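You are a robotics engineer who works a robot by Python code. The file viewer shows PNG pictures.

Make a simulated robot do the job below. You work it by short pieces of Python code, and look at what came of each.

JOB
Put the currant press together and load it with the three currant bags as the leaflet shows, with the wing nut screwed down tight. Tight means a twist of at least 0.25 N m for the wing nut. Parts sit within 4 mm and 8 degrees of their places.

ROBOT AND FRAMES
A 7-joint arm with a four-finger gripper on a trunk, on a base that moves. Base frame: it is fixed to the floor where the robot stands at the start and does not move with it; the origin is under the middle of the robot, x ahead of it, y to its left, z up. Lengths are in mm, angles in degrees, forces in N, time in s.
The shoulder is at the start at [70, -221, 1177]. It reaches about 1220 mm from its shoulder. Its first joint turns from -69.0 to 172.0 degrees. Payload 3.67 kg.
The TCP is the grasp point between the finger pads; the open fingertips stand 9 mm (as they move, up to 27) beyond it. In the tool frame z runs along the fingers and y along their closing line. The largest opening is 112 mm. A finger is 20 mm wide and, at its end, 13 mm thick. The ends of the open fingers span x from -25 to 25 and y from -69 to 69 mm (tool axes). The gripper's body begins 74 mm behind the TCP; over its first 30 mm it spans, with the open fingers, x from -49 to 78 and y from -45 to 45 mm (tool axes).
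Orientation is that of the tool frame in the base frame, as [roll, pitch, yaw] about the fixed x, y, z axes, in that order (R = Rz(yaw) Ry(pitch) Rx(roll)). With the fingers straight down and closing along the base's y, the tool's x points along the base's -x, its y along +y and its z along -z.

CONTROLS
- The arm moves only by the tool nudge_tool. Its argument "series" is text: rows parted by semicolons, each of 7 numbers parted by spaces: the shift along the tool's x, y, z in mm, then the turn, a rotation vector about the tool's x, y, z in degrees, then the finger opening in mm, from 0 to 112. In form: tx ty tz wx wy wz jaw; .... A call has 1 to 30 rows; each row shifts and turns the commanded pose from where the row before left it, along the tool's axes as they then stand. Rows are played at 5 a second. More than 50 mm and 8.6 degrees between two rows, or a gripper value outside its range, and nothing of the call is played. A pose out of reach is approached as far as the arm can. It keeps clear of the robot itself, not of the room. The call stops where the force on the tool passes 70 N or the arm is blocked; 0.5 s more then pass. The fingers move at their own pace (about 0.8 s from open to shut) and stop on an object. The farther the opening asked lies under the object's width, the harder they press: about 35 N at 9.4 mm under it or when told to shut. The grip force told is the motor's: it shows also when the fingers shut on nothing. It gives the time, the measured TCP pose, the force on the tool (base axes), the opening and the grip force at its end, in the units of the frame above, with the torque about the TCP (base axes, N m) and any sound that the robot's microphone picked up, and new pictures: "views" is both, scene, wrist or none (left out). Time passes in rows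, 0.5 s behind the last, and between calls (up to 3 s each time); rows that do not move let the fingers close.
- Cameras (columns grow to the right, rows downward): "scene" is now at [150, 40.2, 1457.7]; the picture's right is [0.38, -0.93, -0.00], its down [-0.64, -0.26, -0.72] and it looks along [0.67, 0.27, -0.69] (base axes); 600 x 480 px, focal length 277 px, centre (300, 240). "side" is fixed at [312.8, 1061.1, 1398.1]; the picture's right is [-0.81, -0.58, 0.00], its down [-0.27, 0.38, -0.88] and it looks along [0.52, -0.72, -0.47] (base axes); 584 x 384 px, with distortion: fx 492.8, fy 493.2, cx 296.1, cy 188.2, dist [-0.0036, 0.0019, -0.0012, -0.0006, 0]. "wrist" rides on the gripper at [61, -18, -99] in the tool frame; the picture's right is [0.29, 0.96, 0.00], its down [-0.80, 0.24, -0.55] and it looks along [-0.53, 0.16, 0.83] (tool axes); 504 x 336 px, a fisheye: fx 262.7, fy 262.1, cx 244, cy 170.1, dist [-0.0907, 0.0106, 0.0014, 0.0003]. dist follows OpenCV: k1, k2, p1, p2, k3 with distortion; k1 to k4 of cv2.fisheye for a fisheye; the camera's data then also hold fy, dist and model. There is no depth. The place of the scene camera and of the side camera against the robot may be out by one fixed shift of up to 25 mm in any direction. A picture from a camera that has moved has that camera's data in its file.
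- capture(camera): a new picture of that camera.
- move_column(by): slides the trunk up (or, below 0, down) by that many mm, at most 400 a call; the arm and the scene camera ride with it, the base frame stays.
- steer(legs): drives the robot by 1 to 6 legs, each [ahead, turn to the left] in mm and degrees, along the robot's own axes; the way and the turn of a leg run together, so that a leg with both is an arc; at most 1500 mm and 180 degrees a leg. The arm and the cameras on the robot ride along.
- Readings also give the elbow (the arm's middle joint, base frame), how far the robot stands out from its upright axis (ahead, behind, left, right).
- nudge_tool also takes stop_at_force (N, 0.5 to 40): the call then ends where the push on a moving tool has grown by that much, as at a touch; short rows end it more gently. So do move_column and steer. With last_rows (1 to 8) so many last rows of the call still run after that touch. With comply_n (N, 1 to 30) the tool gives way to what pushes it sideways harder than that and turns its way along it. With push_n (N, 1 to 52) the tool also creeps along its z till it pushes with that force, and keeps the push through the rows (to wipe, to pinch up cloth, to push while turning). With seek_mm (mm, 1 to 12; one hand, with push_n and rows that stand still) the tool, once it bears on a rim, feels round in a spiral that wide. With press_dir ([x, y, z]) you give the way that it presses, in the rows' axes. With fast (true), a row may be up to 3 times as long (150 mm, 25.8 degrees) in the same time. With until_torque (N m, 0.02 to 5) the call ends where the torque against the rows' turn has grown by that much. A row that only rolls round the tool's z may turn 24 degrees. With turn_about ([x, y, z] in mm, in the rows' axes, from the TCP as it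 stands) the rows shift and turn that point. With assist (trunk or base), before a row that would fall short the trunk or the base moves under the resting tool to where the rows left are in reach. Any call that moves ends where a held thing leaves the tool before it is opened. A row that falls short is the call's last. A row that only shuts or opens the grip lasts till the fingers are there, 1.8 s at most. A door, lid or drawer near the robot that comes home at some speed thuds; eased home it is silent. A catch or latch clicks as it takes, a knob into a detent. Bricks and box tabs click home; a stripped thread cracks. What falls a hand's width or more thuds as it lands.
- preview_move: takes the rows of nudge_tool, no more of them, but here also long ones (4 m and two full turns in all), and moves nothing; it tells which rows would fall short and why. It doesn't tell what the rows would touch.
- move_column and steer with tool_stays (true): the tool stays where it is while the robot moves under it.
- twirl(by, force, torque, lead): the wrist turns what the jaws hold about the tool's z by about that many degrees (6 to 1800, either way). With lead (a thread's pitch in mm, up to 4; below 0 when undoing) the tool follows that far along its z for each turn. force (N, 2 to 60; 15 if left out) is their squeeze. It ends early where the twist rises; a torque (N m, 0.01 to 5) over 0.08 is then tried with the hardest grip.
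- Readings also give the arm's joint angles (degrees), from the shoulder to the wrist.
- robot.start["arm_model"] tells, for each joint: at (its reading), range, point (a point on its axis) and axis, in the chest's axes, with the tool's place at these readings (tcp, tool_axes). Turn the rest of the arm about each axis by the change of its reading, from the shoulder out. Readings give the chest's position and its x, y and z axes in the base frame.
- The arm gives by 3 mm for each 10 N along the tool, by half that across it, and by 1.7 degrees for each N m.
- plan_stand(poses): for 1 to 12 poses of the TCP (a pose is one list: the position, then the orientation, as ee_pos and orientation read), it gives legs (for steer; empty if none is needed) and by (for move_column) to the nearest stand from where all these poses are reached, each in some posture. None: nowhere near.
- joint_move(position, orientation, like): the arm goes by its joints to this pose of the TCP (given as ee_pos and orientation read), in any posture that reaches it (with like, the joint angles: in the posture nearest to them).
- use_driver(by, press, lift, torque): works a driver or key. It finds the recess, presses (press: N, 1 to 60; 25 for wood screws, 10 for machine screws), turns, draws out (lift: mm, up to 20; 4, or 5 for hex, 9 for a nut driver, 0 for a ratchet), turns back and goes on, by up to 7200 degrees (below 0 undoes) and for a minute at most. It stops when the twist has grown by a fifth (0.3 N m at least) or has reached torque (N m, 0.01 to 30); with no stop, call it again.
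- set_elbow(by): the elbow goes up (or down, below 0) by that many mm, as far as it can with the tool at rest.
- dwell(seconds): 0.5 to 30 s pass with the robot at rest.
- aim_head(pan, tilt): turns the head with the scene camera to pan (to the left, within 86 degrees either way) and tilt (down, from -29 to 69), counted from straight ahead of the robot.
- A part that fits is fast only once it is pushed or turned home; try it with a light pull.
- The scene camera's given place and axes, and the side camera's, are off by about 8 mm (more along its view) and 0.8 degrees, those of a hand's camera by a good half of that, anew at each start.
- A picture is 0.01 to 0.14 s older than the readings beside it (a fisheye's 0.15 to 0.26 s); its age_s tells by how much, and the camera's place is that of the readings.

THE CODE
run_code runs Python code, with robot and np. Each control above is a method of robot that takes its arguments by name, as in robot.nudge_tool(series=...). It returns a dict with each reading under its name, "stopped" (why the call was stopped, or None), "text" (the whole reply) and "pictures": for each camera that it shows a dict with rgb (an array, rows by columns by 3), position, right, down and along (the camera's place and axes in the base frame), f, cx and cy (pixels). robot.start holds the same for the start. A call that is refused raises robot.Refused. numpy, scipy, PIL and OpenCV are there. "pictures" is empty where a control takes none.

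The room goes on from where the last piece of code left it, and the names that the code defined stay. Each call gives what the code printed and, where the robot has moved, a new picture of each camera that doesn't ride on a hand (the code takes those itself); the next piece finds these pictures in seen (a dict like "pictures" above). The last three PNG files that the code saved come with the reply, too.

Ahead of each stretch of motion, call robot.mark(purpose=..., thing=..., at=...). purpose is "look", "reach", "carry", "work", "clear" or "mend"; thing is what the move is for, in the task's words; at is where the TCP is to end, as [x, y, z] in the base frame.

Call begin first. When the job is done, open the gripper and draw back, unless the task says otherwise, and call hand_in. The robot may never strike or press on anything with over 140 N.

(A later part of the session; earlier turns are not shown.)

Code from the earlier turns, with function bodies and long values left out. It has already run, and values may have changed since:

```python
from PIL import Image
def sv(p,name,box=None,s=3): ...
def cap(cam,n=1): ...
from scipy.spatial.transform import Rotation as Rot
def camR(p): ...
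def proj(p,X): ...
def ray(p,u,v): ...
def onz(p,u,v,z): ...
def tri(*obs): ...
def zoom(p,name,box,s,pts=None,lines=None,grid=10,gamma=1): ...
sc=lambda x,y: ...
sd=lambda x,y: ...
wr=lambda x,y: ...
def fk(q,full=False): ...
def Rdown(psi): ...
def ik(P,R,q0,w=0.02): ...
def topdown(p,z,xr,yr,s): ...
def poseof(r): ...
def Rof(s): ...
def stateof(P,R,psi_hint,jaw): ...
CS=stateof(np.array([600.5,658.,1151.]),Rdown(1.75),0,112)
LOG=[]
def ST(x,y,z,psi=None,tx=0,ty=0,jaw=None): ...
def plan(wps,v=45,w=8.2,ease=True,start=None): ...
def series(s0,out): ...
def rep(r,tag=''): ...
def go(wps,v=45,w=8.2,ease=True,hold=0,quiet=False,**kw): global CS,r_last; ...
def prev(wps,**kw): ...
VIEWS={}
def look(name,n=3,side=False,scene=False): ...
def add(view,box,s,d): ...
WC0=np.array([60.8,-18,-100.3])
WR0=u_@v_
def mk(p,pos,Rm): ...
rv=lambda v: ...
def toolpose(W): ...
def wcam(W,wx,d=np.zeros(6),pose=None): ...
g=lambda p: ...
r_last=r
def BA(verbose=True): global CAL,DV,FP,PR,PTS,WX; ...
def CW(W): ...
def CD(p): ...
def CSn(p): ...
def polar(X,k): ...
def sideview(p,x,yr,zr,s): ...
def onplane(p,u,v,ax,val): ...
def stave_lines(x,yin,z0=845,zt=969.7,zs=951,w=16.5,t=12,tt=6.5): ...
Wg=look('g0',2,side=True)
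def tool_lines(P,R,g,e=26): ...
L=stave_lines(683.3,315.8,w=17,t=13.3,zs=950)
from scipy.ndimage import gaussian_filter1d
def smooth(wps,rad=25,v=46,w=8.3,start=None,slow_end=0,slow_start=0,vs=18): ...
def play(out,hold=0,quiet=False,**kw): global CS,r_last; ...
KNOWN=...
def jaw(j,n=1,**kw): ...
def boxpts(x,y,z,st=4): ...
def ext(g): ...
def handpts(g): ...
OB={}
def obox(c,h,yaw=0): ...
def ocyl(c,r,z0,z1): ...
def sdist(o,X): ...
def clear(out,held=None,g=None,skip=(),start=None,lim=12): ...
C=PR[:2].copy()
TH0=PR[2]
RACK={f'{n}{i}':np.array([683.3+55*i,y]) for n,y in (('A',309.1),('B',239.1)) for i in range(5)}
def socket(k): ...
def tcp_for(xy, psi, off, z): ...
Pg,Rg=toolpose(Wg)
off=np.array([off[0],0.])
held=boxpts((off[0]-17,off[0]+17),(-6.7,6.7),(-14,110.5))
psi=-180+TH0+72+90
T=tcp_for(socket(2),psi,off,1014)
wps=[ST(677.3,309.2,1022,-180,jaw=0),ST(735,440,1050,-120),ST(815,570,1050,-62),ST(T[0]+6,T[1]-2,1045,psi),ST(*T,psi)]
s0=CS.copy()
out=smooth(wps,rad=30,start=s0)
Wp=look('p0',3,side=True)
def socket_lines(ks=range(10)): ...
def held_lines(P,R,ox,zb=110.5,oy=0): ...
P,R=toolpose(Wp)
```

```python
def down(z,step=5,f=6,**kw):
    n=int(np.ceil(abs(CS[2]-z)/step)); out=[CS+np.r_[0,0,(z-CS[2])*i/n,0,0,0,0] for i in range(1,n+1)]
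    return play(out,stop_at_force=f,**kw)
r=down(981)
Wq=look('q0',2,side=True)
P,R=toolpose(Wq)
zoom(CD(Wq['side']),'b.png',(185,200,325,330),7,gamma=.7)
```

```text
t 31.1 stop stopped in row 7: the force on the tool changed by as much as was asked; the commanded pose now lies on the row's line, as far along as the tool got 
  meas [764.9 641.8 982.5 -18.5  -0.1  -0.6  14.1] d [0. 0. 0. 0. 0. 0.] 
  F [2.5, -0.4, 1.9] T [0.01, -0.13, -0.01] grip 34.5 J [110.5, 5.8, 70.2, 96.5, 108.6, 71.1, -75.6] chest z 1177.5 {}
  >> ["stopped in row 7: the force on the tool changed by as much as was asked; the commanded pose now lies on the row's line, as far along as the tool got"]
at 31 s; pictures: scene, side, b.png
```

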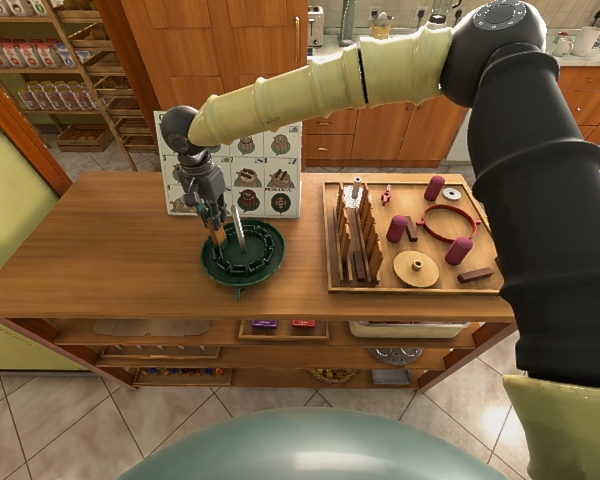

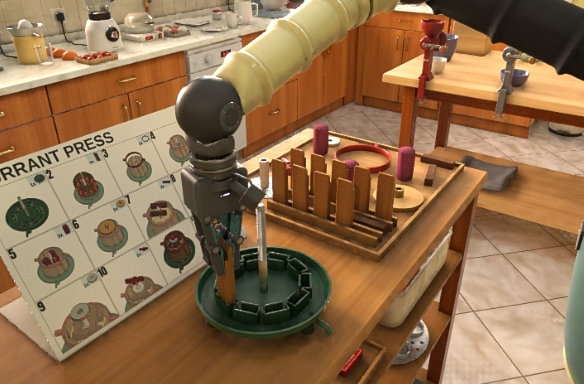

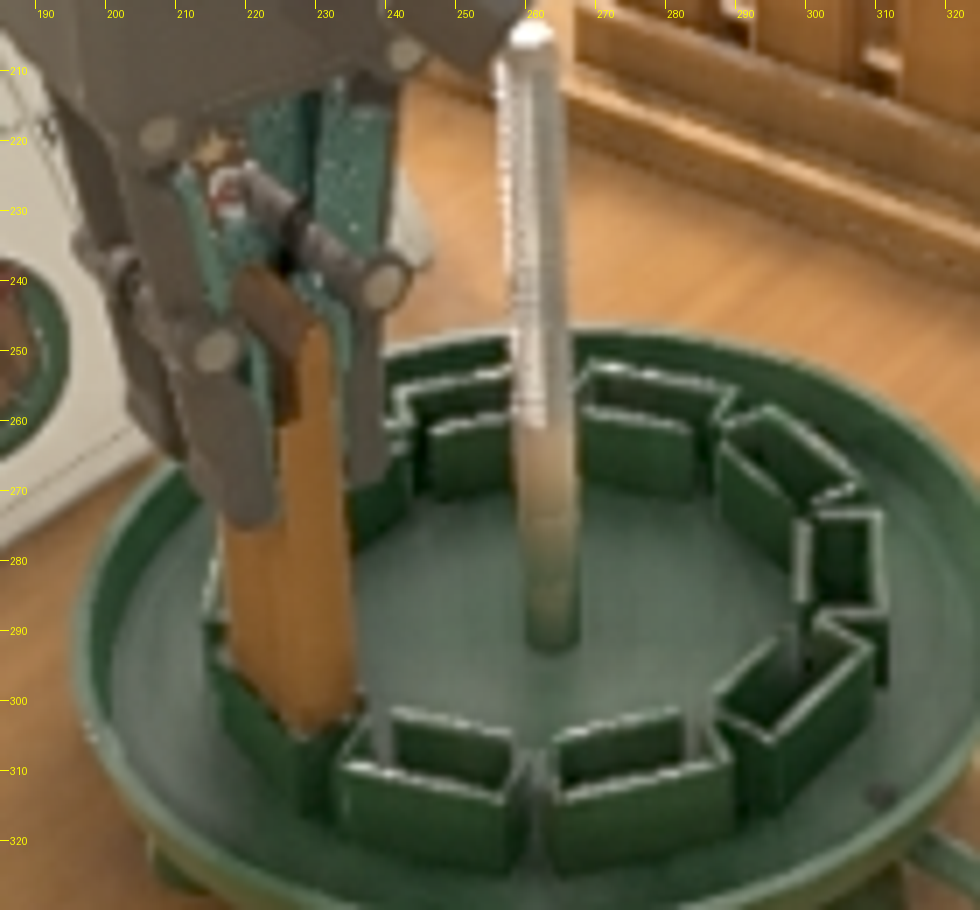

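```python
import re
CS=np.array([T[0],T[1],982.3,psi,0,0,0.])
def play(out,hold=0,quiet=False,**kw):
    global CS,r_last
    out=list(out); out+=[out[-1]]*hold; rows=series(CS,out)
    nch=int(np.ceil(len(rows)/30)); per=int(np.ceil(len(rows)/nch))
    for i in range(0,len(rows),per):
        s0=CS.copy()
        r=robot.nudge_tool(series='; '.join(rows[i:i+per]),**kw); r_last=r
        CS=np.array(out[min(i+per,len(rows))-1],float)
        if r['stopped']:
            P,R=poseof(r); m=re.search(r'row (\d+)',r['stopped'])
            if "row's line" in r['stopped'] and m:
                j=int(m.group(1))-1; a=s0 if j==0 else out[i+j-1]; b=out[i+j]; d=b[:3]-a[:3]
                f=(P-a[:3])@d/max(d@d,1e-9); CS=a+(b-a)*f; CS[6]=b[6]
            else: CS=stateof(P,R,CS[3],CS[6])
            break
    if not quiet: rep(r)
    extra=[l for l in r['text'].split('\n') if l.split(':')[0] not in KNOWN and not l.startswith(('stopped','mean force'))]
    if extra: print('  >>',extra)
    LOG.append((CS.copy(),{k:r[k] for k in r if k!='pictures'}))
    return r
def rep(r,tag=''):
    P,R=poseof(r); m=stateof(P,R,CS[3],r['grip_width'])
    print('t',r['time_s'],(r['stopped'] or '')[:60],'| meas',m.round(1),'d',(m-CS)[:6].round(1),'F',r['wrist_force'],'T',r['torque'],'grip',r['grip_force'],'J',np.round(r['joint angles']).astype(int).tolist())
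    return m
def placed(k): OB[f'S{k}']=obox([*socket(k),934],[7,17,62.5],TH0+36*k)
def er(k): a=np.radians(TH0+36*k); return np.array([np.cos(a),np.sin(a)]),np.array([-np.sin(a),np.cos(a)])
NST=1
def fetch(name,k,psig,via_back=(),via=(),dry=False):
    global off,T,psi,NST,Wg,Wp
    G=RACK[name]+[-6,0]; s0=CS.copy(); s0[6]=28
    wps=[ST(CS[0],CS[1],1062,CS[3],jaw=28)]+list(via_back)+[ST(*G,1035,psig,jaw=32),ST(*G,956,psig,jaw=32)]
    o1=smooth(wps,rad=28,start=s0); c1=clear(o1,None,30,start=s0,lim=15)
    ox=6. if psig==-180 else -6.
    dl=(TH0+36*k+90+180)%360-180; psi=psig+dl; e,t=er(k)
    def carry(ox):
        T=tcp_for(socket(k),psi,(ox,0),1014); s1=o1[-1].copy(); s1[6]=0
        A=T[:2]+14*e-8*t
        w2=[ST(*G,1026,psig,jaw=0)]+list(via)+[ST(*A,1048,psi),ST(*T[:2],1040,psi),ST(*T,psi)]
        # spread the turn over the way
        Pw=np.array([w[:3] for w in w2[:-2]]); d=np.r_[0,np.cumsum(np.linalg.norm(np.diff(Pw,axis=0),axis=1))]
        for w,f in zip(w2[1:-3],d[1:-1]/d[-1]): w[3]=psig+dl*min(1,f*1.08)
        return T,s1,w2,smooth(w2,rad=24,start=s1)
    T,s1,w2,o2=carry(ox); o=OB.pop(name)
    c2=clear(o2,boxpts((ox-17,ox+17),(-7,7),(-14,110)),14,skip=('rails','tray'),start=s1,lim=15); OB[name]=o
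    pv=prev(wps+w2); print(pv)
    if dry or min(c1,c2)<2.5 or 'every row' not in pv: print('not moved'); return
    robot.mark(purpose='clear',thing=f'stave {NST}',at=[CS[0],CS[1],1062]); jaw(28,quiet=True); NST+=1
    robot.mark(purpose='reach',thing=f'stave {NST}',at=[*G,956])
    r=play(o1); assert not r['stopped']
    r=jaw(0); assert 12.5<r['grip_width']<15.5
    Wg=look(f'g{k}',1); Pg,Rg=toolpose(Wg); off=Rg.T@(np.r_[RACK[name],Pg[2]]-Pg); print('off',off)
    del OB[name]; T,s1,w2,o2=carry(off[0])
    robot.mark(purpose='carry',thing=f'stave {NST}',at=[*T[:2],983])
    r=play(o2,hold=1); assert not r['stopped']
    Wp=look(f'p{k}',2,side=True); showp(k)
def showp(k):
    P,R=toolpose(Wp); print('tool-cmd',P-CS[:3])
    L=socket_lines()+held_lines(P,R,off[0],zb=109.5)
    a=zoom(CW(Wp),None,(205,45,295,160),8,lines=L,gamma=.7)
    u,v=proj(CAL['D'],np.r_[socket(k),905])[0].astype(int)
    b=zoom(CD(Wp['side']),None,(u-30,v-46,u+30,v+46),10,lines=L,gamma=.7)
    Image.fromarray(np.hstack([np.array(a),np.array(b)])).save('a.png')
placed(2)
fetch('A1',1,-180,via_back=[ST(790,570,1095,-60)],via=[ST(835,540,1050)])
```

```text
rows 24 close: {('hand', 'S2'): (7.8, 1), ('hand', 'A1'): (8.2, 22)}
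rows 19 close: {('hand', 'S2'): (4.0, 18), ('held', 'S2'): (6.0, 18), ('held', 'base'): (9.0, 18), ('held', 'A2'): (14.5, 2)}
every row is in reach
t 37.0  | meas [ 731.1  309.   956.1 -180.     0.2    0.    31.4] d [-1.2 -0.1  0.1  0.   0.2  0. ] F [1.4, 0.3, 0.2] T [-0.01, -0.03, 0.0] grip 0.1 J [135, 27, 35, 123, 115, 47, 68]
t 37.6  | meas [ 730.5  310.4  955.7 -179.9    0.2    0.1   14.2] d [-1.8  1.3 -0.3  0.1  0.2  0.1] F [-0.2, 0.6, -0.4] T [0.02, -0.01, -0.01] grip 34.9 J [135, 27, 35, 123, 115, 47, 68]
off [7.4  0.81 0.  ]
t 42.1  | meas [ 794.1  614.7 1014.2  -54.5    0.     0.    14.2] d [-1.6  2.6  0.2 -0.2  0.   0. ] F [0.5, 0.8, -0.1] T [-0.03, -0.03, 0.01] grip 34.6 J [114, 8, 67, 95, 114, 70, -46]
tool-cmd [-1.14  1.45 -0.19]
at 42 s; pictures: scene, side, a.png
```

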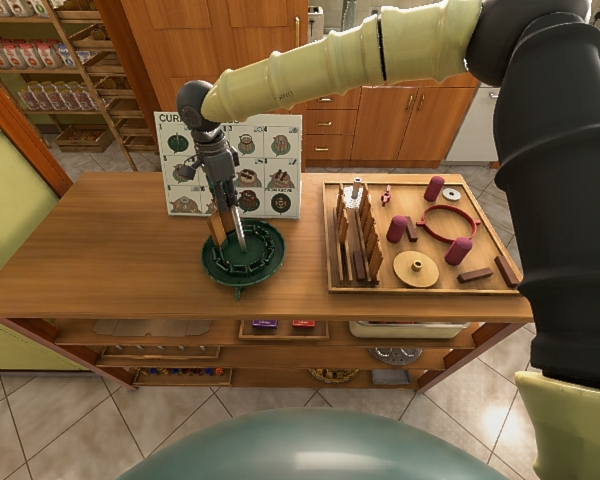

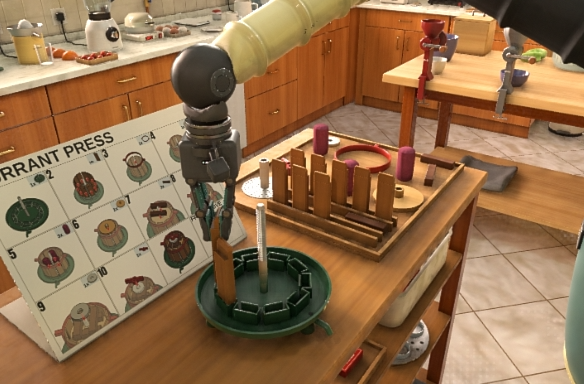

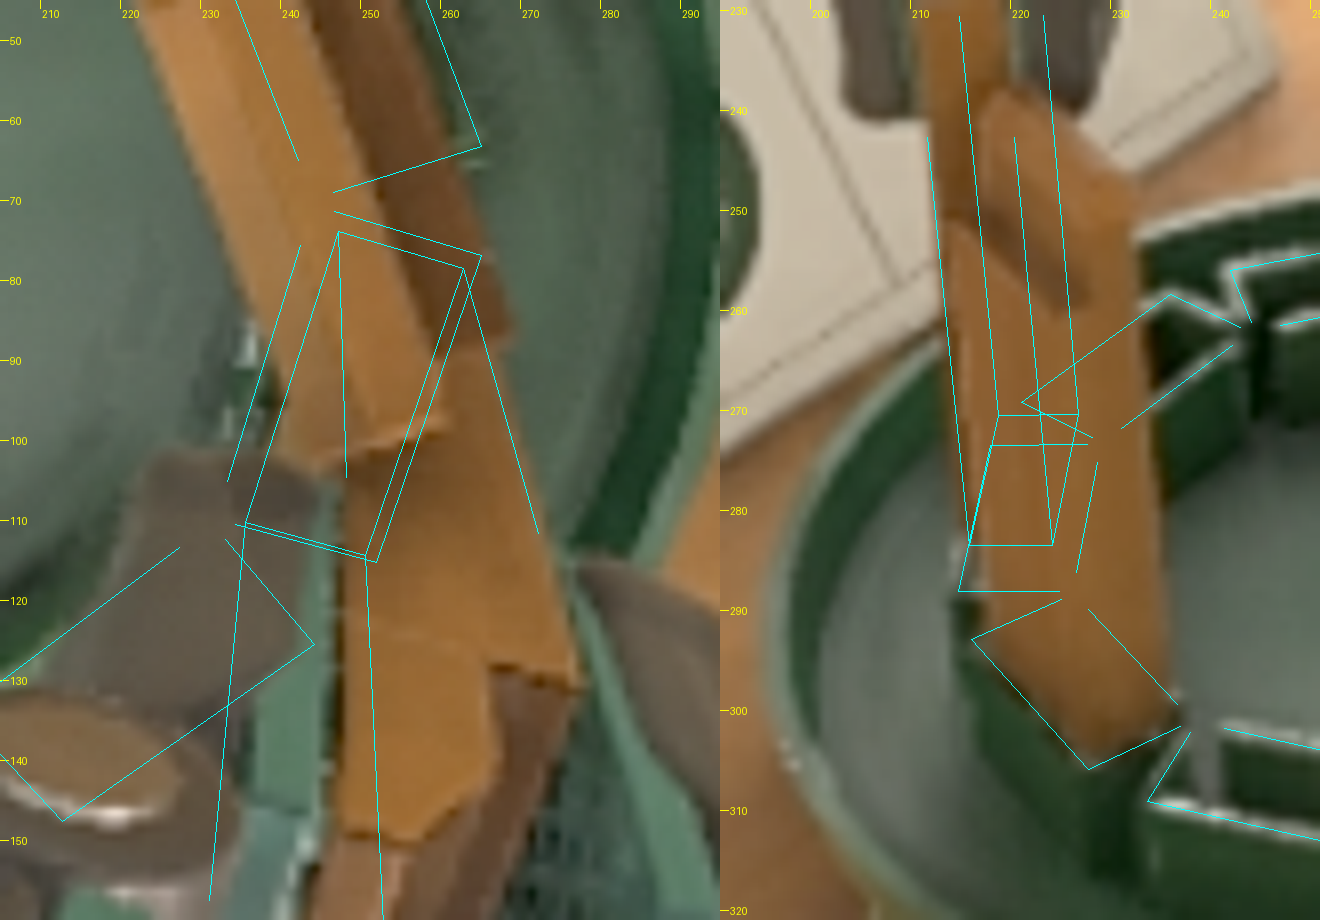

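```python
from scipy.ndimage import map_coordinates, gaussian_filter, binary_erosion, binary_opening
from scipy.optimize import minimize
def register(W,verbose=True):
    """true tool position minus assumed one, from the socket rims and the dish's edge"""
    rgb=W['rgb'].astype(float); G=np.log(rgb[...,1]+12)
    sm=gaussian_filter(rgb,(1.5,1.5,0)); green=(sm[...,1]>sm[...,0]*1.06)&(sm[...,1]>sm[...,2]*1.04)
    green=binary_erosion(green,iterations=2)
    ridge=gaussian_filter(G,.7)-gaussian_filter(G,2.2)
    pts=np.vstack([np.linspace(a,b,int(np.linalg.norm(b-a))+1) for l in socket_lines() for a,b in zip(l,l[1:])])
    c0=CW(W); uv=proj(c0,pts)-.5
    ok=(uv[:,0]>3)&(uv[:,0]<500)&(uv[:,1]>3)&(uv[:,1]<275); ok[ok]=green[uv[ok,1].round().astype(int),uv[ok,0].round().astype(int)]
    pts=pts[ok]
    def f(d):
        uv=proj(c0,pts-np.r_[d[0],d[1],0])-.5
        return -np.clip(map_coordinates(ridge,[uv[:,1],uv[:,0]],order=1),-.3,.3).mean()
    gr=[(f((a,b)),a,b) for a in np.arange(-3,3.1,.5) for b in np.arange(-3,3.1,.5)]; b=min(gr)
    s=minimize(f,b[1:],method='Nelder-Mead',options=dict(xatol=.02,initial_simplex=np.array(b[1:])+np.array([[0,0],[.4,0],[0,.4]])))
    if verbose: print('register',s.x,'score',round(-s.fun,3),'n',len(pts))
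    return np.r_[s.x,0]
for nm in ('W2','W3','p0','p1'):
    d=register(VIEWS[nm]); print(nm,'true-cmd',toolpose(VIEWS[nm])[0]+d-VIEWS[nm]['CS'][:3])
P,R=toolpose(Wp); d=register(Wp)
zoom(wcam(Wp,WX,np.r_[d,0,0,0]),'a.png',(80,0,330,200),6,lines=socket_lines(),gamma=.7)
```

```text
register [-0.44 -0.39] score 0.23 n 937
W2 true-cmd [-0.01 -1.14  0.69]
register [-0.65  0.54] score 0.258 n 420
W3 true-cmd [-1.3   0.69  0.35]
register [0.01 0.68] score 0.251 n 613
p0 true-cmd [-1.02  1.14  0.52]
register [-0.82  1.06] score 0.24 n 527
p1 true-cmd [-1.96  2.52 -0.19]
register [-0.82  1.06] score 0.24 n 527
at 42 s; pictures: a.png
```

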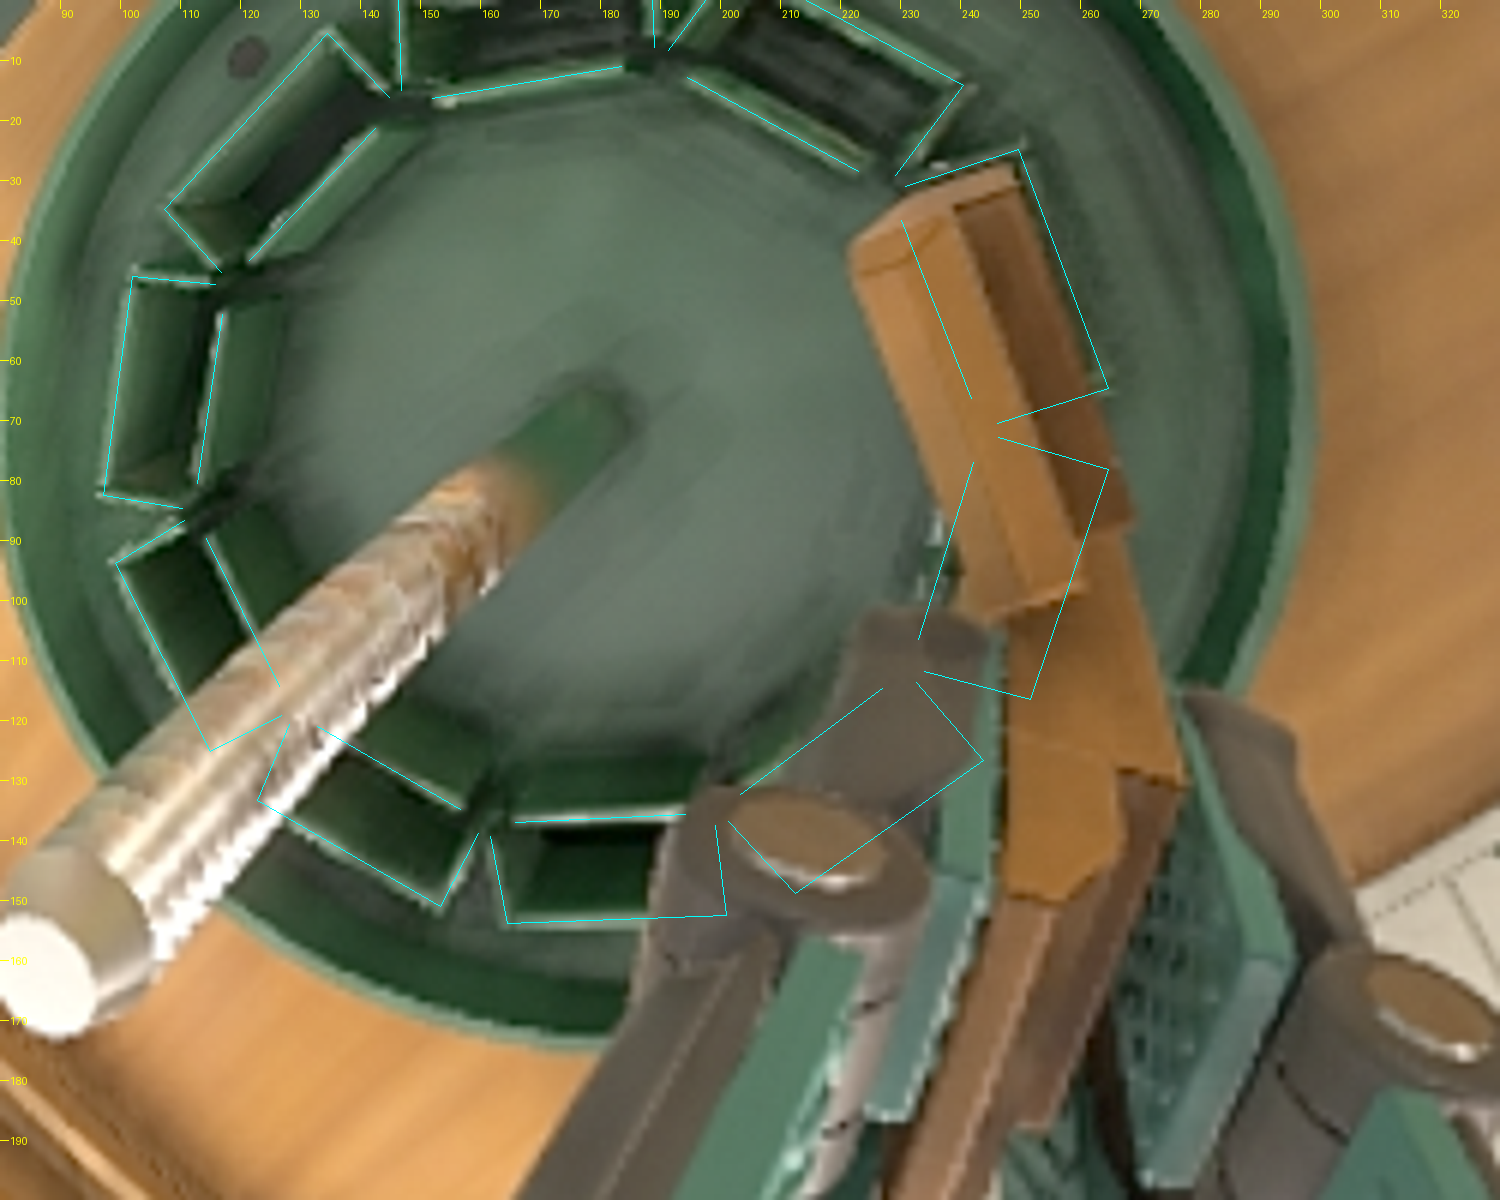

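```python
def toolpose(W):
    Pm,Rm=poseof(W['r']); Rc=Rof(W['CS'])
    R2=camR(W)@WR0.T; P2=W['position']-R2@WC0
    return (Pm+P2)/2,Rot.from_matrix([Rm,Rc,R2]).mean().as_matrix()
def register(W,verbose=True):
    rgb=W['rgb'].astype(float); G=np.log(rgb[...,1]+12)
    sm=gaussian_filter(rgb,(1.5,1.5,0)); green=(sm[...,1]>sm[...,0]*1.06)&(sm[...,1]>sm[...,2]*1.04)
    green=binary_erosion(green,iterations=2)
    ridge=gaussian_filter(G,.7)-gaussian_filter(G,2.2)
    pts=np.vstack([np.linspace(a,b,int(np.linalg.norm(b-a))+1) for l in socket_lines([k for k in range(10) if f'S{k}' not in OB]) for a,b in zip(l,l[1:])])
    c0=CW(W); uv=proj(c0,pts)-.5
    ok=(uv[:,0]>3)&(uv[:,0]<500)&(uv[:,1]>3)&(uv[:,1]<275); ok[ok]=green[uv[ok,1].round().astype(int),uv[ok,0].round().astype(int)]
    pts=pts[ok]
    def f(d):
        uv=proj(c0,pts-np.array(d))-.5
        return -np.clip(map_coordinates(ridge,[uv[:,1],uv[:,0]],order=1),-.3,.3).mean()+.002*d[2]**2
    gr=[(f((a,b,0)),a,b,0) for a in np.arange(-3,3.1,.5) for b in np.arange(-3,3.1,.5)]; b=min(gr)
    s=minimize(f,b[1:],method='Nelder-Mead',options=dict(xatol=.02,initial_simplex=np.array(b[1:])+np.vstack([np.zeros(3),np.eye(3)*.6])))
    if verbose: print('register',s.x,'score',round(-s.fun,3),'n',len(pts))
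    return s.x
for nm in ('W1','W2','W3','W4b','p0','p1'):
    W=VIEWS[nm]; d=register(W); Pt=toolpose(W)[0]+d
    print(nm,'true-cmd',Pt-W['CS'][:3],'true-ee',Pt-W['r']['ee_pos'],'true-cam',Pt-(W['position']-camR(W)@WR0.T@WC0))
```

```text
register [0.12 0.28 0.25] score 0.166 n 805
W1 true-cmd [-0.53  0.26  0.75] true-ee [-0.03  0.16  1.05] true-cam [ 0.26  0.4  -0.55]
register [-0.74 -0.04 -0.22] score 0.231 n 830
W2 true-cmd [-0.1  -1.17  0.82] true-ee [-1.2   0.13 -0.48] true-cam [-0.27 -0.22  0.04]
register [-0.32  0.46 -0.22] score 0.258 n 422
W3 true-cmd [-1.29  0.69  0.3 ] true-ee [ 0.11  0.09 -0.3 ] true-cam [-0.75  0.84 -0.14]
register [0.28 0.46 0.84] score 0.217 n 399
W4b true-cmd [-0.97  0.14  0.35] true-ee [-0.57  1.04  1.05] true-cam [ 1.14 -0.12  0.62]
register [ 0.49  0.48 -0.14] score 0.251 n 618
p0 true-cmd [-1.05  1.16  0.64] true-ee [-0.38  0.45  0.04] true-cam [ 1.37  0.5  -0.33]
register [-0.28  0.35  0.16] score 0.245 n 514
p1 true-cmd [-1.99  2.53 -0.13] true-ee [-0.4  -0.08 -0.33] true-cam [-0.16  0.78  0.64]
at 42 s; pictures: none, as the robot has not moved
```

```python
def resync(P=None):
    if P is None:
        W=look('tmp',1); P=toolpose(W)[0]
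    CS[:3]=P
def insert(k,ox=None,zs=982.3):
    d=register(Wp); P,R=toolpose(Wp); resync(P+d*.8)
    T=tcp_for(socket(k),CS[3],(off[0] if ox is None else ox,0),0); print('corr',T[:2]-CS[:2])
    zz=np.linspace(CS[2],zs-2,8)[1:]
    out=[np.r_[T[:2],z,CS[3:]] for z in zz]
    r=play(out,stop_at_force=7)
    assert r['ee_pos'][2]<zs+2.5,'not seated'
    placed(k); resync()
def held_lines(P,R,ox,zb=109.5,oy=0,sg=1):
    L=[np.array([[ox+sx*17,oy+sy*7,30],[ox+sx*17,oy+sy*7,zb]]) for sx in (1,-1) for sy in (1,-1)]
    L.append(np.array([[ox+17,oy+7,zb],[ox+17,oy-7,zb],[ox-17,oy-7,zb],[ox-17,oy+7,zb],[ox+17,oy+7,zb]]))
    sg=1 if ox>0 else -1; z0=zb-123.5
    L.append(np.array([[ox+17,-7*sg,z0+20],[ox+17,7*sg,z0+20],[ox-17,7*sg,z0+20]]))
    L.append(np.array([[ox+15,-4*sg,z0],[ox+15,-7*sg,z0],[ox-15,-7*sg,z0],[ox-15,-4*sg,z0],[ox+15,-4*sg,z0]]))
    return [l@R.T+P for l in L]
def showp(k):
    P,R=toolpose(Wp); d=register(Wp); P=P+d; print('tool-cmd',P-CS[:3])
    L=socket_lines()+held_lines(P,R,off[0])
    a=zoom(wcam(Wp,WX,np.r_[d,0,0,0]),None,(195,55,295,225),6,lines=L,gamma=.7)
    u,v=proj(CAL['D'],np.r_[socket(k),935])[0].astype(int)
    b=zoom(CD(Wp['side']),None,(u-40,v-51,u+40,v+51),10,lines=L,gamma=.7)
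    Image.fromarray(np.hstack([np.array(a),np.array(b)])).save('a.png')
insert(1,7.8)
fetch('A2',0,-180,via=[ST(835,500,1050)])
```

```text
register [-0.28  0.35  0.16] score 0.245 n 514
corr [ 2.17 -2.79]
t 44.3 stopped in row 7: the force on the tool changed by as much a | meas [797.2 611.  983.2 -54.4  -0.    0.6  14.2] d [ 1.3 -0.8  0.  -0.1 -0.   0.6] F [-1.4, 0.5, 1.6] T [0.01, 0.02, -0.02] grip 34.3 J [113, 8, 66, 95, 112, 69, -46]
rows 20 close: {('hand', 'S1'): (7.8, 1), ('hand', 'A2'): (8.2, 18), ('hand', 'S2'): (8.7, 0)}
rows 15 close: {('hand', 'S1'): (4.0, 14), ('held', 'S1'): (6.0, 14), ('held', 'base'): (9.0, 14)}
every row is in reach
t 49.6  | meas [ 787.6  307.5  956.6 -180.     0.1   -0.2   32. ] d [ 0.3 -1.6  0.6 -0.   0.1 -0.2] F [0.2, -0.1, 0.5] T [0.02, 0.02, 0.02] grip 0.0 J [132, 27, 36, 115, 118, 50, 62]
t 50.1  | meas [ 787.7  307.6  956.5 -180.     0.2   -0.1   14. ] d [ 0.4 -1.5  0.5 -0.   0.2 -0.1] F [-0.7, 1.5, -0.6] T [0.1, 0.01, 0.04] grip 34.9 J [132, 27, 36, 115, 118, 50, 62]
off [ 5.93 -0.65 -0.01]
t 53.7  | meas [ 806.1  570.5 1013.8  -90.5   -0.    -0.    14. ] d [ 1.8 -1.  -0.2 -0.2 -0.  -0. ] F [0.3, 1.2, -0.4] T [-0.04, 0.0, 0.02] grip 34.7 J [118, 10, 62, 97, 117, 67, -14]
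register [ 0.24 -0.57 -0.05] score 0.251 n 423
tool-cmd [ 0.53 -2.07 -0.85]
at 54 s; pictures: scene, side, a.png
```

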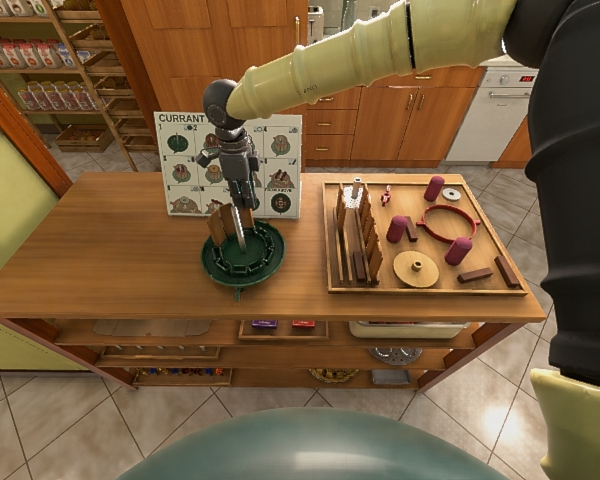

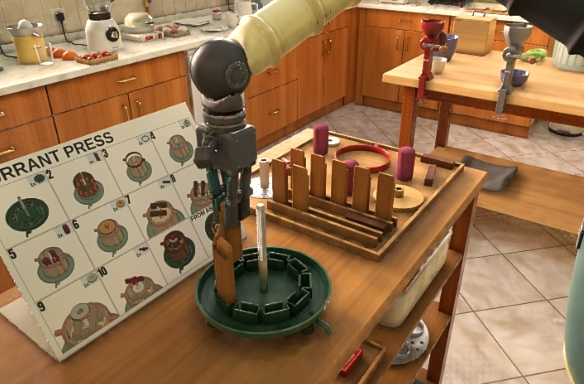

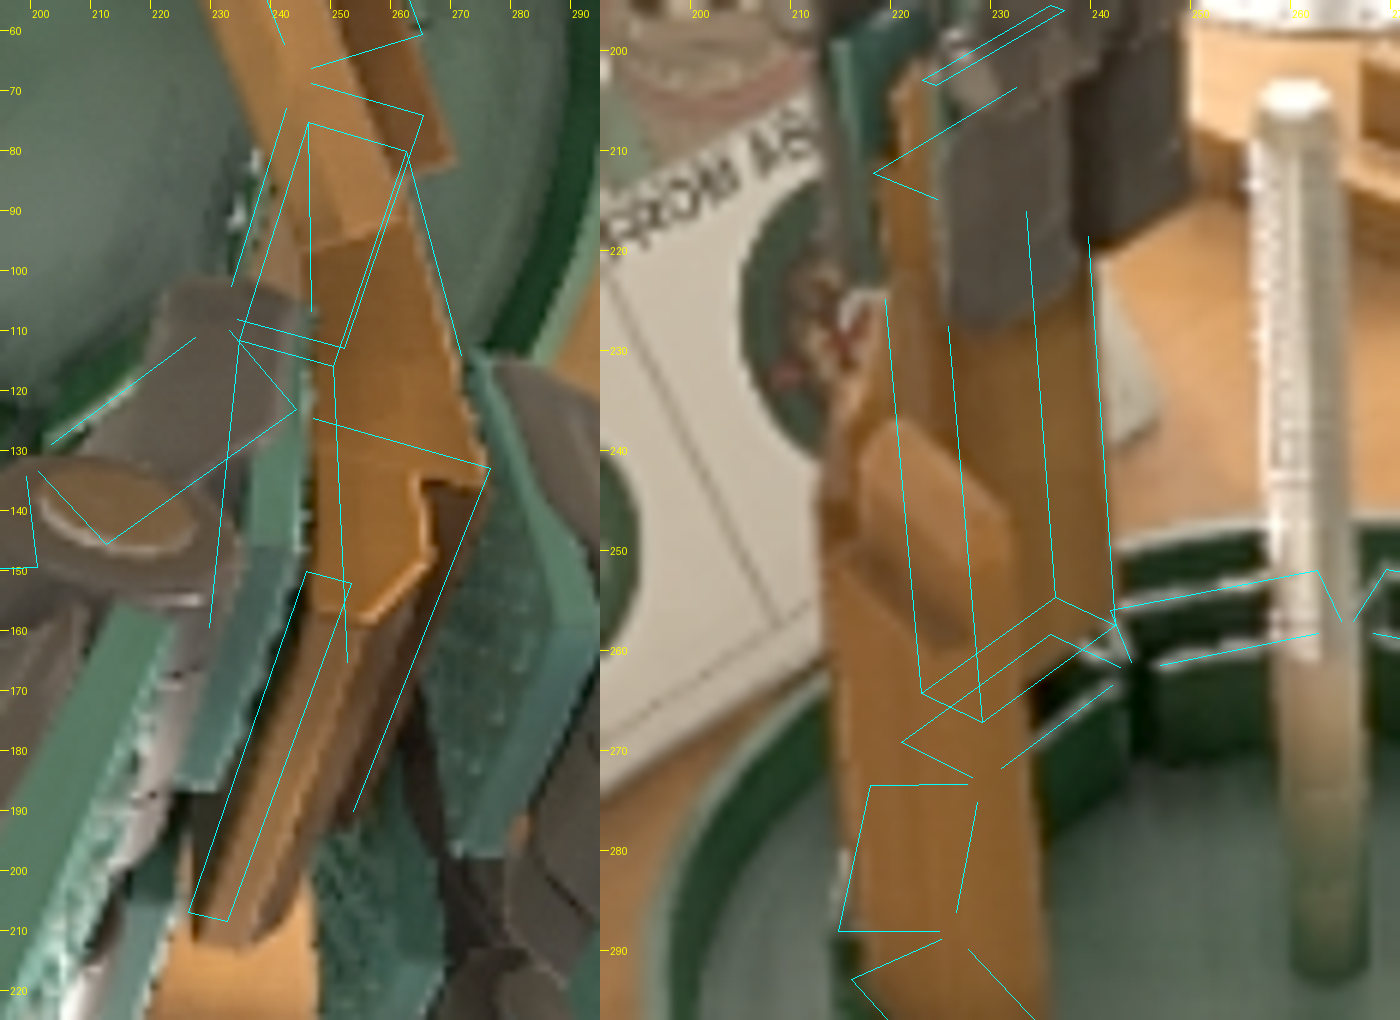

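```python
insert(0,4.8)
RACK['A3'][0]=847.6; RACK['A4'][0]=901.8
fetch('A3',9,0)
```

```text
register [ 0.24 -0.57 -0.05] score 0.251 n 423
corr [-0.48  3.08]
t 55.4  | meas [805.4 573.7 982.1 -90.5   0.1  -0.1  14. ] d [ 1.1  1.1  1.8 -0.2  0.1 -0.1] F [1.1, -1.7, -0.4] T [-0.08, -0.05, 0.0] grip 34.7 J [116, 10, 61, 97, 115, 65, -13]
rows 16 close: {('hand', 'S1'): (5.9, 0), ('hand', 'S0'): (7.4, 1), ('hand', 'A3'): (8.3, 14)}
rows 10 close: {('hand', 'S0'): (4.0, 9), ('held', 'S0'): (6.0, 9), ('held', 'base'): (9.0, 9)}
every row is in reach
t 59.7  | meas [842.5 307.9 956.3   0.1  -0.1  -0.   30.8] d [ 0.9 -1.2  0.3  0.1 -0.1 -0. ] F [-0.2, 0.3, -0.5] T [-0.02, -0.01, -0.01] grip 0.0 J [110, 39, 64, 107, 101, 73, -115]
t 60.4  | meas [841.9 307.3 955.5   0.1  -0.2  -0.   13.9] d [ 0.3 -1.8 -0.5  0.1 -0.2 -0. ] F [-0.7, -0.2, 0.6] T [0.04, -0.02, -0.02] grip 35.1 J [110, 39, 64, 107, 102, 73, -115]
off [-5.95  1.5   0.01]
t 63.0  | meas [ 786.4  532.4 1012.9   53.6   -0.     0.1   13.9] d [-1.   0.3 -1.1 -0.1 -0.   0.1] F [-0.3, 0.2, -0.4] T [0.0, 0.01, -0.02] grip 35.1 J [109, 19, 74, 103, 106, 77, -152]
register [-0.   -1.1  -0.65] score 0.225 n 556
tool-cmd [-1.31 -0.5  -2.02]
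at 63 s; pictures: scene, side, a.png
```

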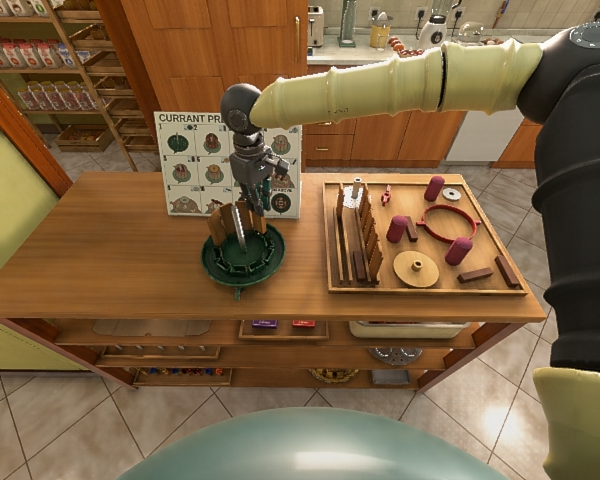

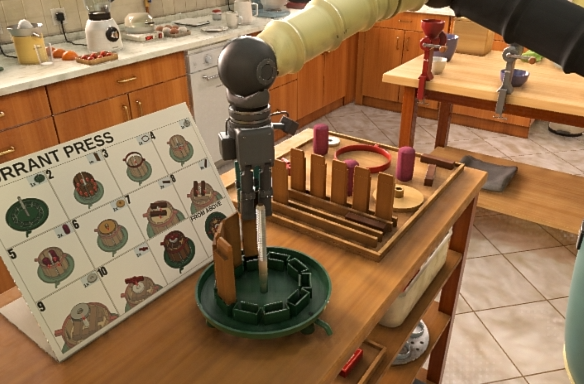

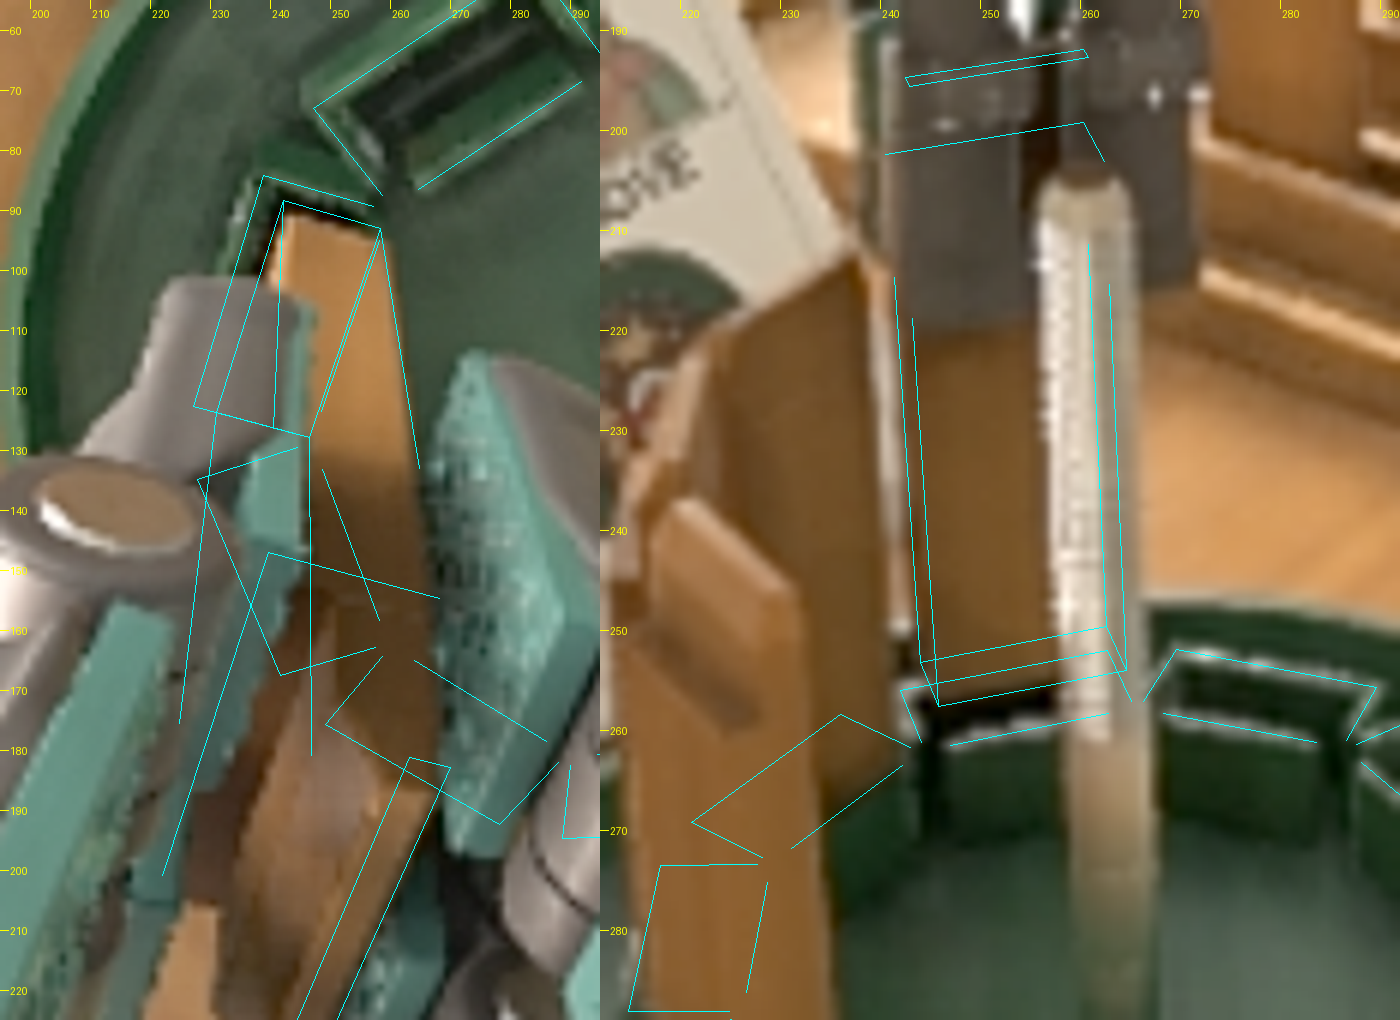

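```python
def insert(k,ox=None,oy=0,zs=982.3):
    d=register(Wp); P,R=toolpose(Wp); resync(P+d*.8)
    T=tcp_for(socket(k),CS[3],(off[0] if ox is None else ox,oy),0); print('corr',T[:2]-CS[:2])
    zz=np.linspace(CS[2],zs-2,8)[1:]
    out=[np.r_[T[:2],z,CS[3:]] for z in zz]
    r=play(out,stop_at_force=7)
    assert r['ee_pos'][2]<zs+2.5,'not seated'
    placed(k); c=CS.copy(); resync(); CS[:3]=.65*CS[:3]+.35*c[:3]
insert(9,-7.2,.3)
RACK['A4'][0]=902.8
fetch('A4',8,0)
```

```text
register [-0.   -1.1  -0.65] score 0.225 n 556
corr [ 0.81 -0.91]
t 64.9  | meas [788.8 530.3 982.   53.6  -0.   -0.   13.9] d [ 1.9 -0.6  1.7 -0.1 -0.  -0. ] F [0.0, -0.2, 0.1] T [0.04, -0.03, 0.02] grip 35.3 J [107, 18, 73, 103, 104, 76, -152]
rows 11 close: {('hand', 'S9'): (6.5, 1), ('hand', 'S0'): (6.7, 1), ('hand', 'A4'): (8.2, 9)}
rows 9 close: {('hand', 'S9'): (4.0, 8), ('held', 'S9'): (6.0, 8), ('held', 'base'): (9.0, 8)}
every row is in reach
t 68.4  | meas [898.2 309.6 955.1   0.1   0.    0.1  32.3] d [ 1.4  0.5 -0.9  0.1  0.   0.1] F [0.2, 0.1, -1.0] T [0.03, 0.0, -0.02] grip 0.0 J [108, 36, 65, 99, 103, 74, -120]
t 68.9  | meas [896.7 309.2 956.6   0.1  -0.1   0.1  14. ] d [-0.1  0.1  0.6  0.1 -0.1  0.1] F [-0.7, 0.9, 0.1] T [0.03, 0.0, 0.01] grip 34.7 J [108, 36, 65, 99, 103, 74, -120]
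off [-6.32 -0.23 -0.  ]
t 71.1  | meas [ 750.   509.8 1015.    17.7   -0.3    0.3   14. ] d [-0.3 -0.3  1.   0.  -0.3  0.3] F [-0.9, -0.1, 0.3] T [-0.03, -0.05, -0.01] grip 34.9 J [112, 21, 72, 109, 107, 74, -114]
register [-1.36  0.44  1.88] score 0.231 n 535
tool-cmd [-1.19  0.09  2.18]
at 71 s; pictures: scene, side, a.png
```

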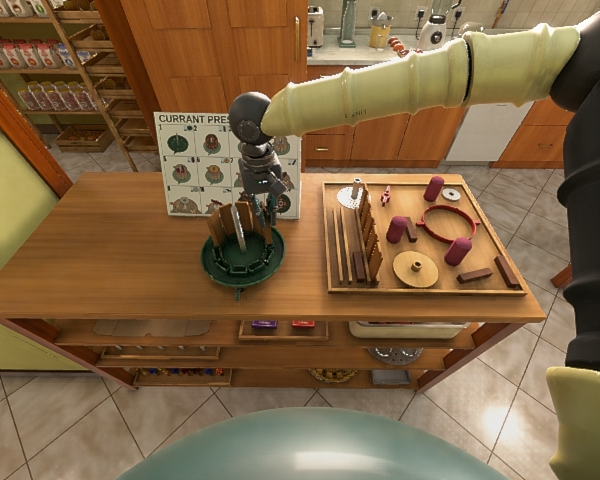

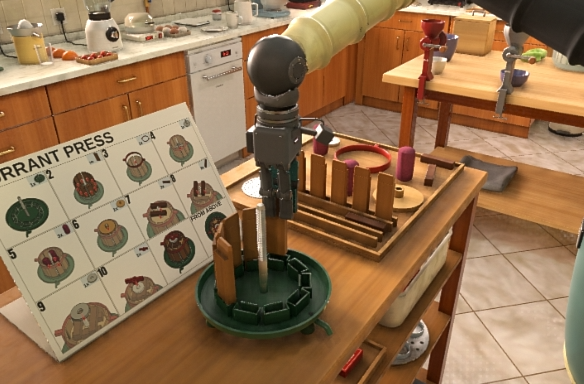

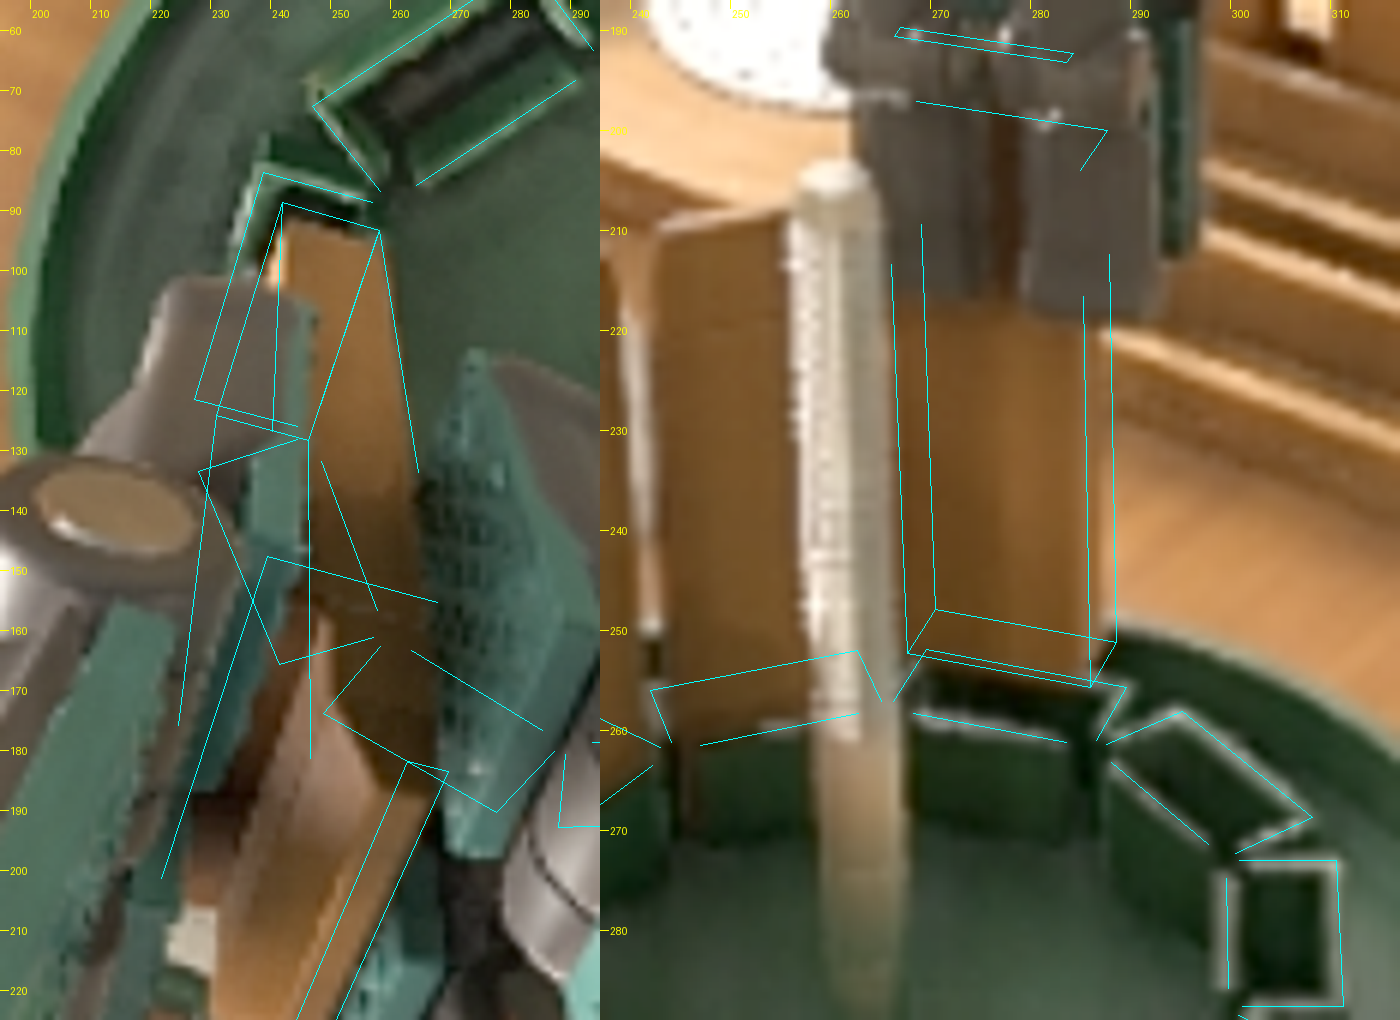

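```python
insert(8,-7.8,.2)
for i in range(5): RACK[f'B{i}'][0]+=0.8
fetch('B0',7,0)
```

```text
register [-1.36  0.44  1.88] score 0.231 n 535
corr [-0.43 -0.64]
t 73.2 stopped in row 7: the force on the tool changed by as much a | meas [750.5 509.5 982.1  17.7  -0.3   0.2  14. ] d [ 1.6  0.   0.   0.  -0.3  0.2] F [-0.7, -1.2, 0.7] T [-0.02, 0.0, -0.05] grip 34.7 J [110, 21, 70, 110, 105, 72, -113]
rows 11 close: {('hand', 'S8'): (7.2, 1), ('hand', 'S9'): (7.3, 1), ('hand', 'B0'): (8.2, 9)}
rows 10 close: {('hand', 'S8'): (4.0, 9), ('held', 'S8'): (6.0, 9), ('held', 'base'): (9.0, 9)}
every row is in reach
t 76.5  | meas [679.7 238.5 957.   -0.1   0.2   0.1  31.6] d [ 1.6 -0.6  1.  -0.1  0.2  0.1] F [-0.6, 1.0, -0.8] T [0.02, 0.01, 0.0] grip 0.1 J [116, 53, 60, 131, 96, 74, -105]
t 77.3  | meas [679.7 238.4 957.1  -0.1   0.1   0.   14.4] d [ 1.6 -0.7  1.1 -0.1  0.1  0. ] F [-0.8, -0.2, -0.1] T [0.0, 0.01, -0.04] grip 34.8 J [116, 53, 60, 131, 96, 74, -105]
off [-5.08  0.62  0.  ]
t 79.9  | meas [ 708.8  515.  1012.7  -18.2    0.1   -0.    14.2] d [ 0.   1.2 -1.3  0.1  0.1 -0. ] F [0.5, 0.4, -1.2] T [-0.01, -0.01, 0.01] grip 34.6 J [116, 20, 69, 114, 108, 70, -73]
register [ 0.05 -0.51 -0.43] score 0.241 n 439
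tool-cmd [-0.22  0.32 -1.58]
at 80 s; pictures: scene, side, a.png
```

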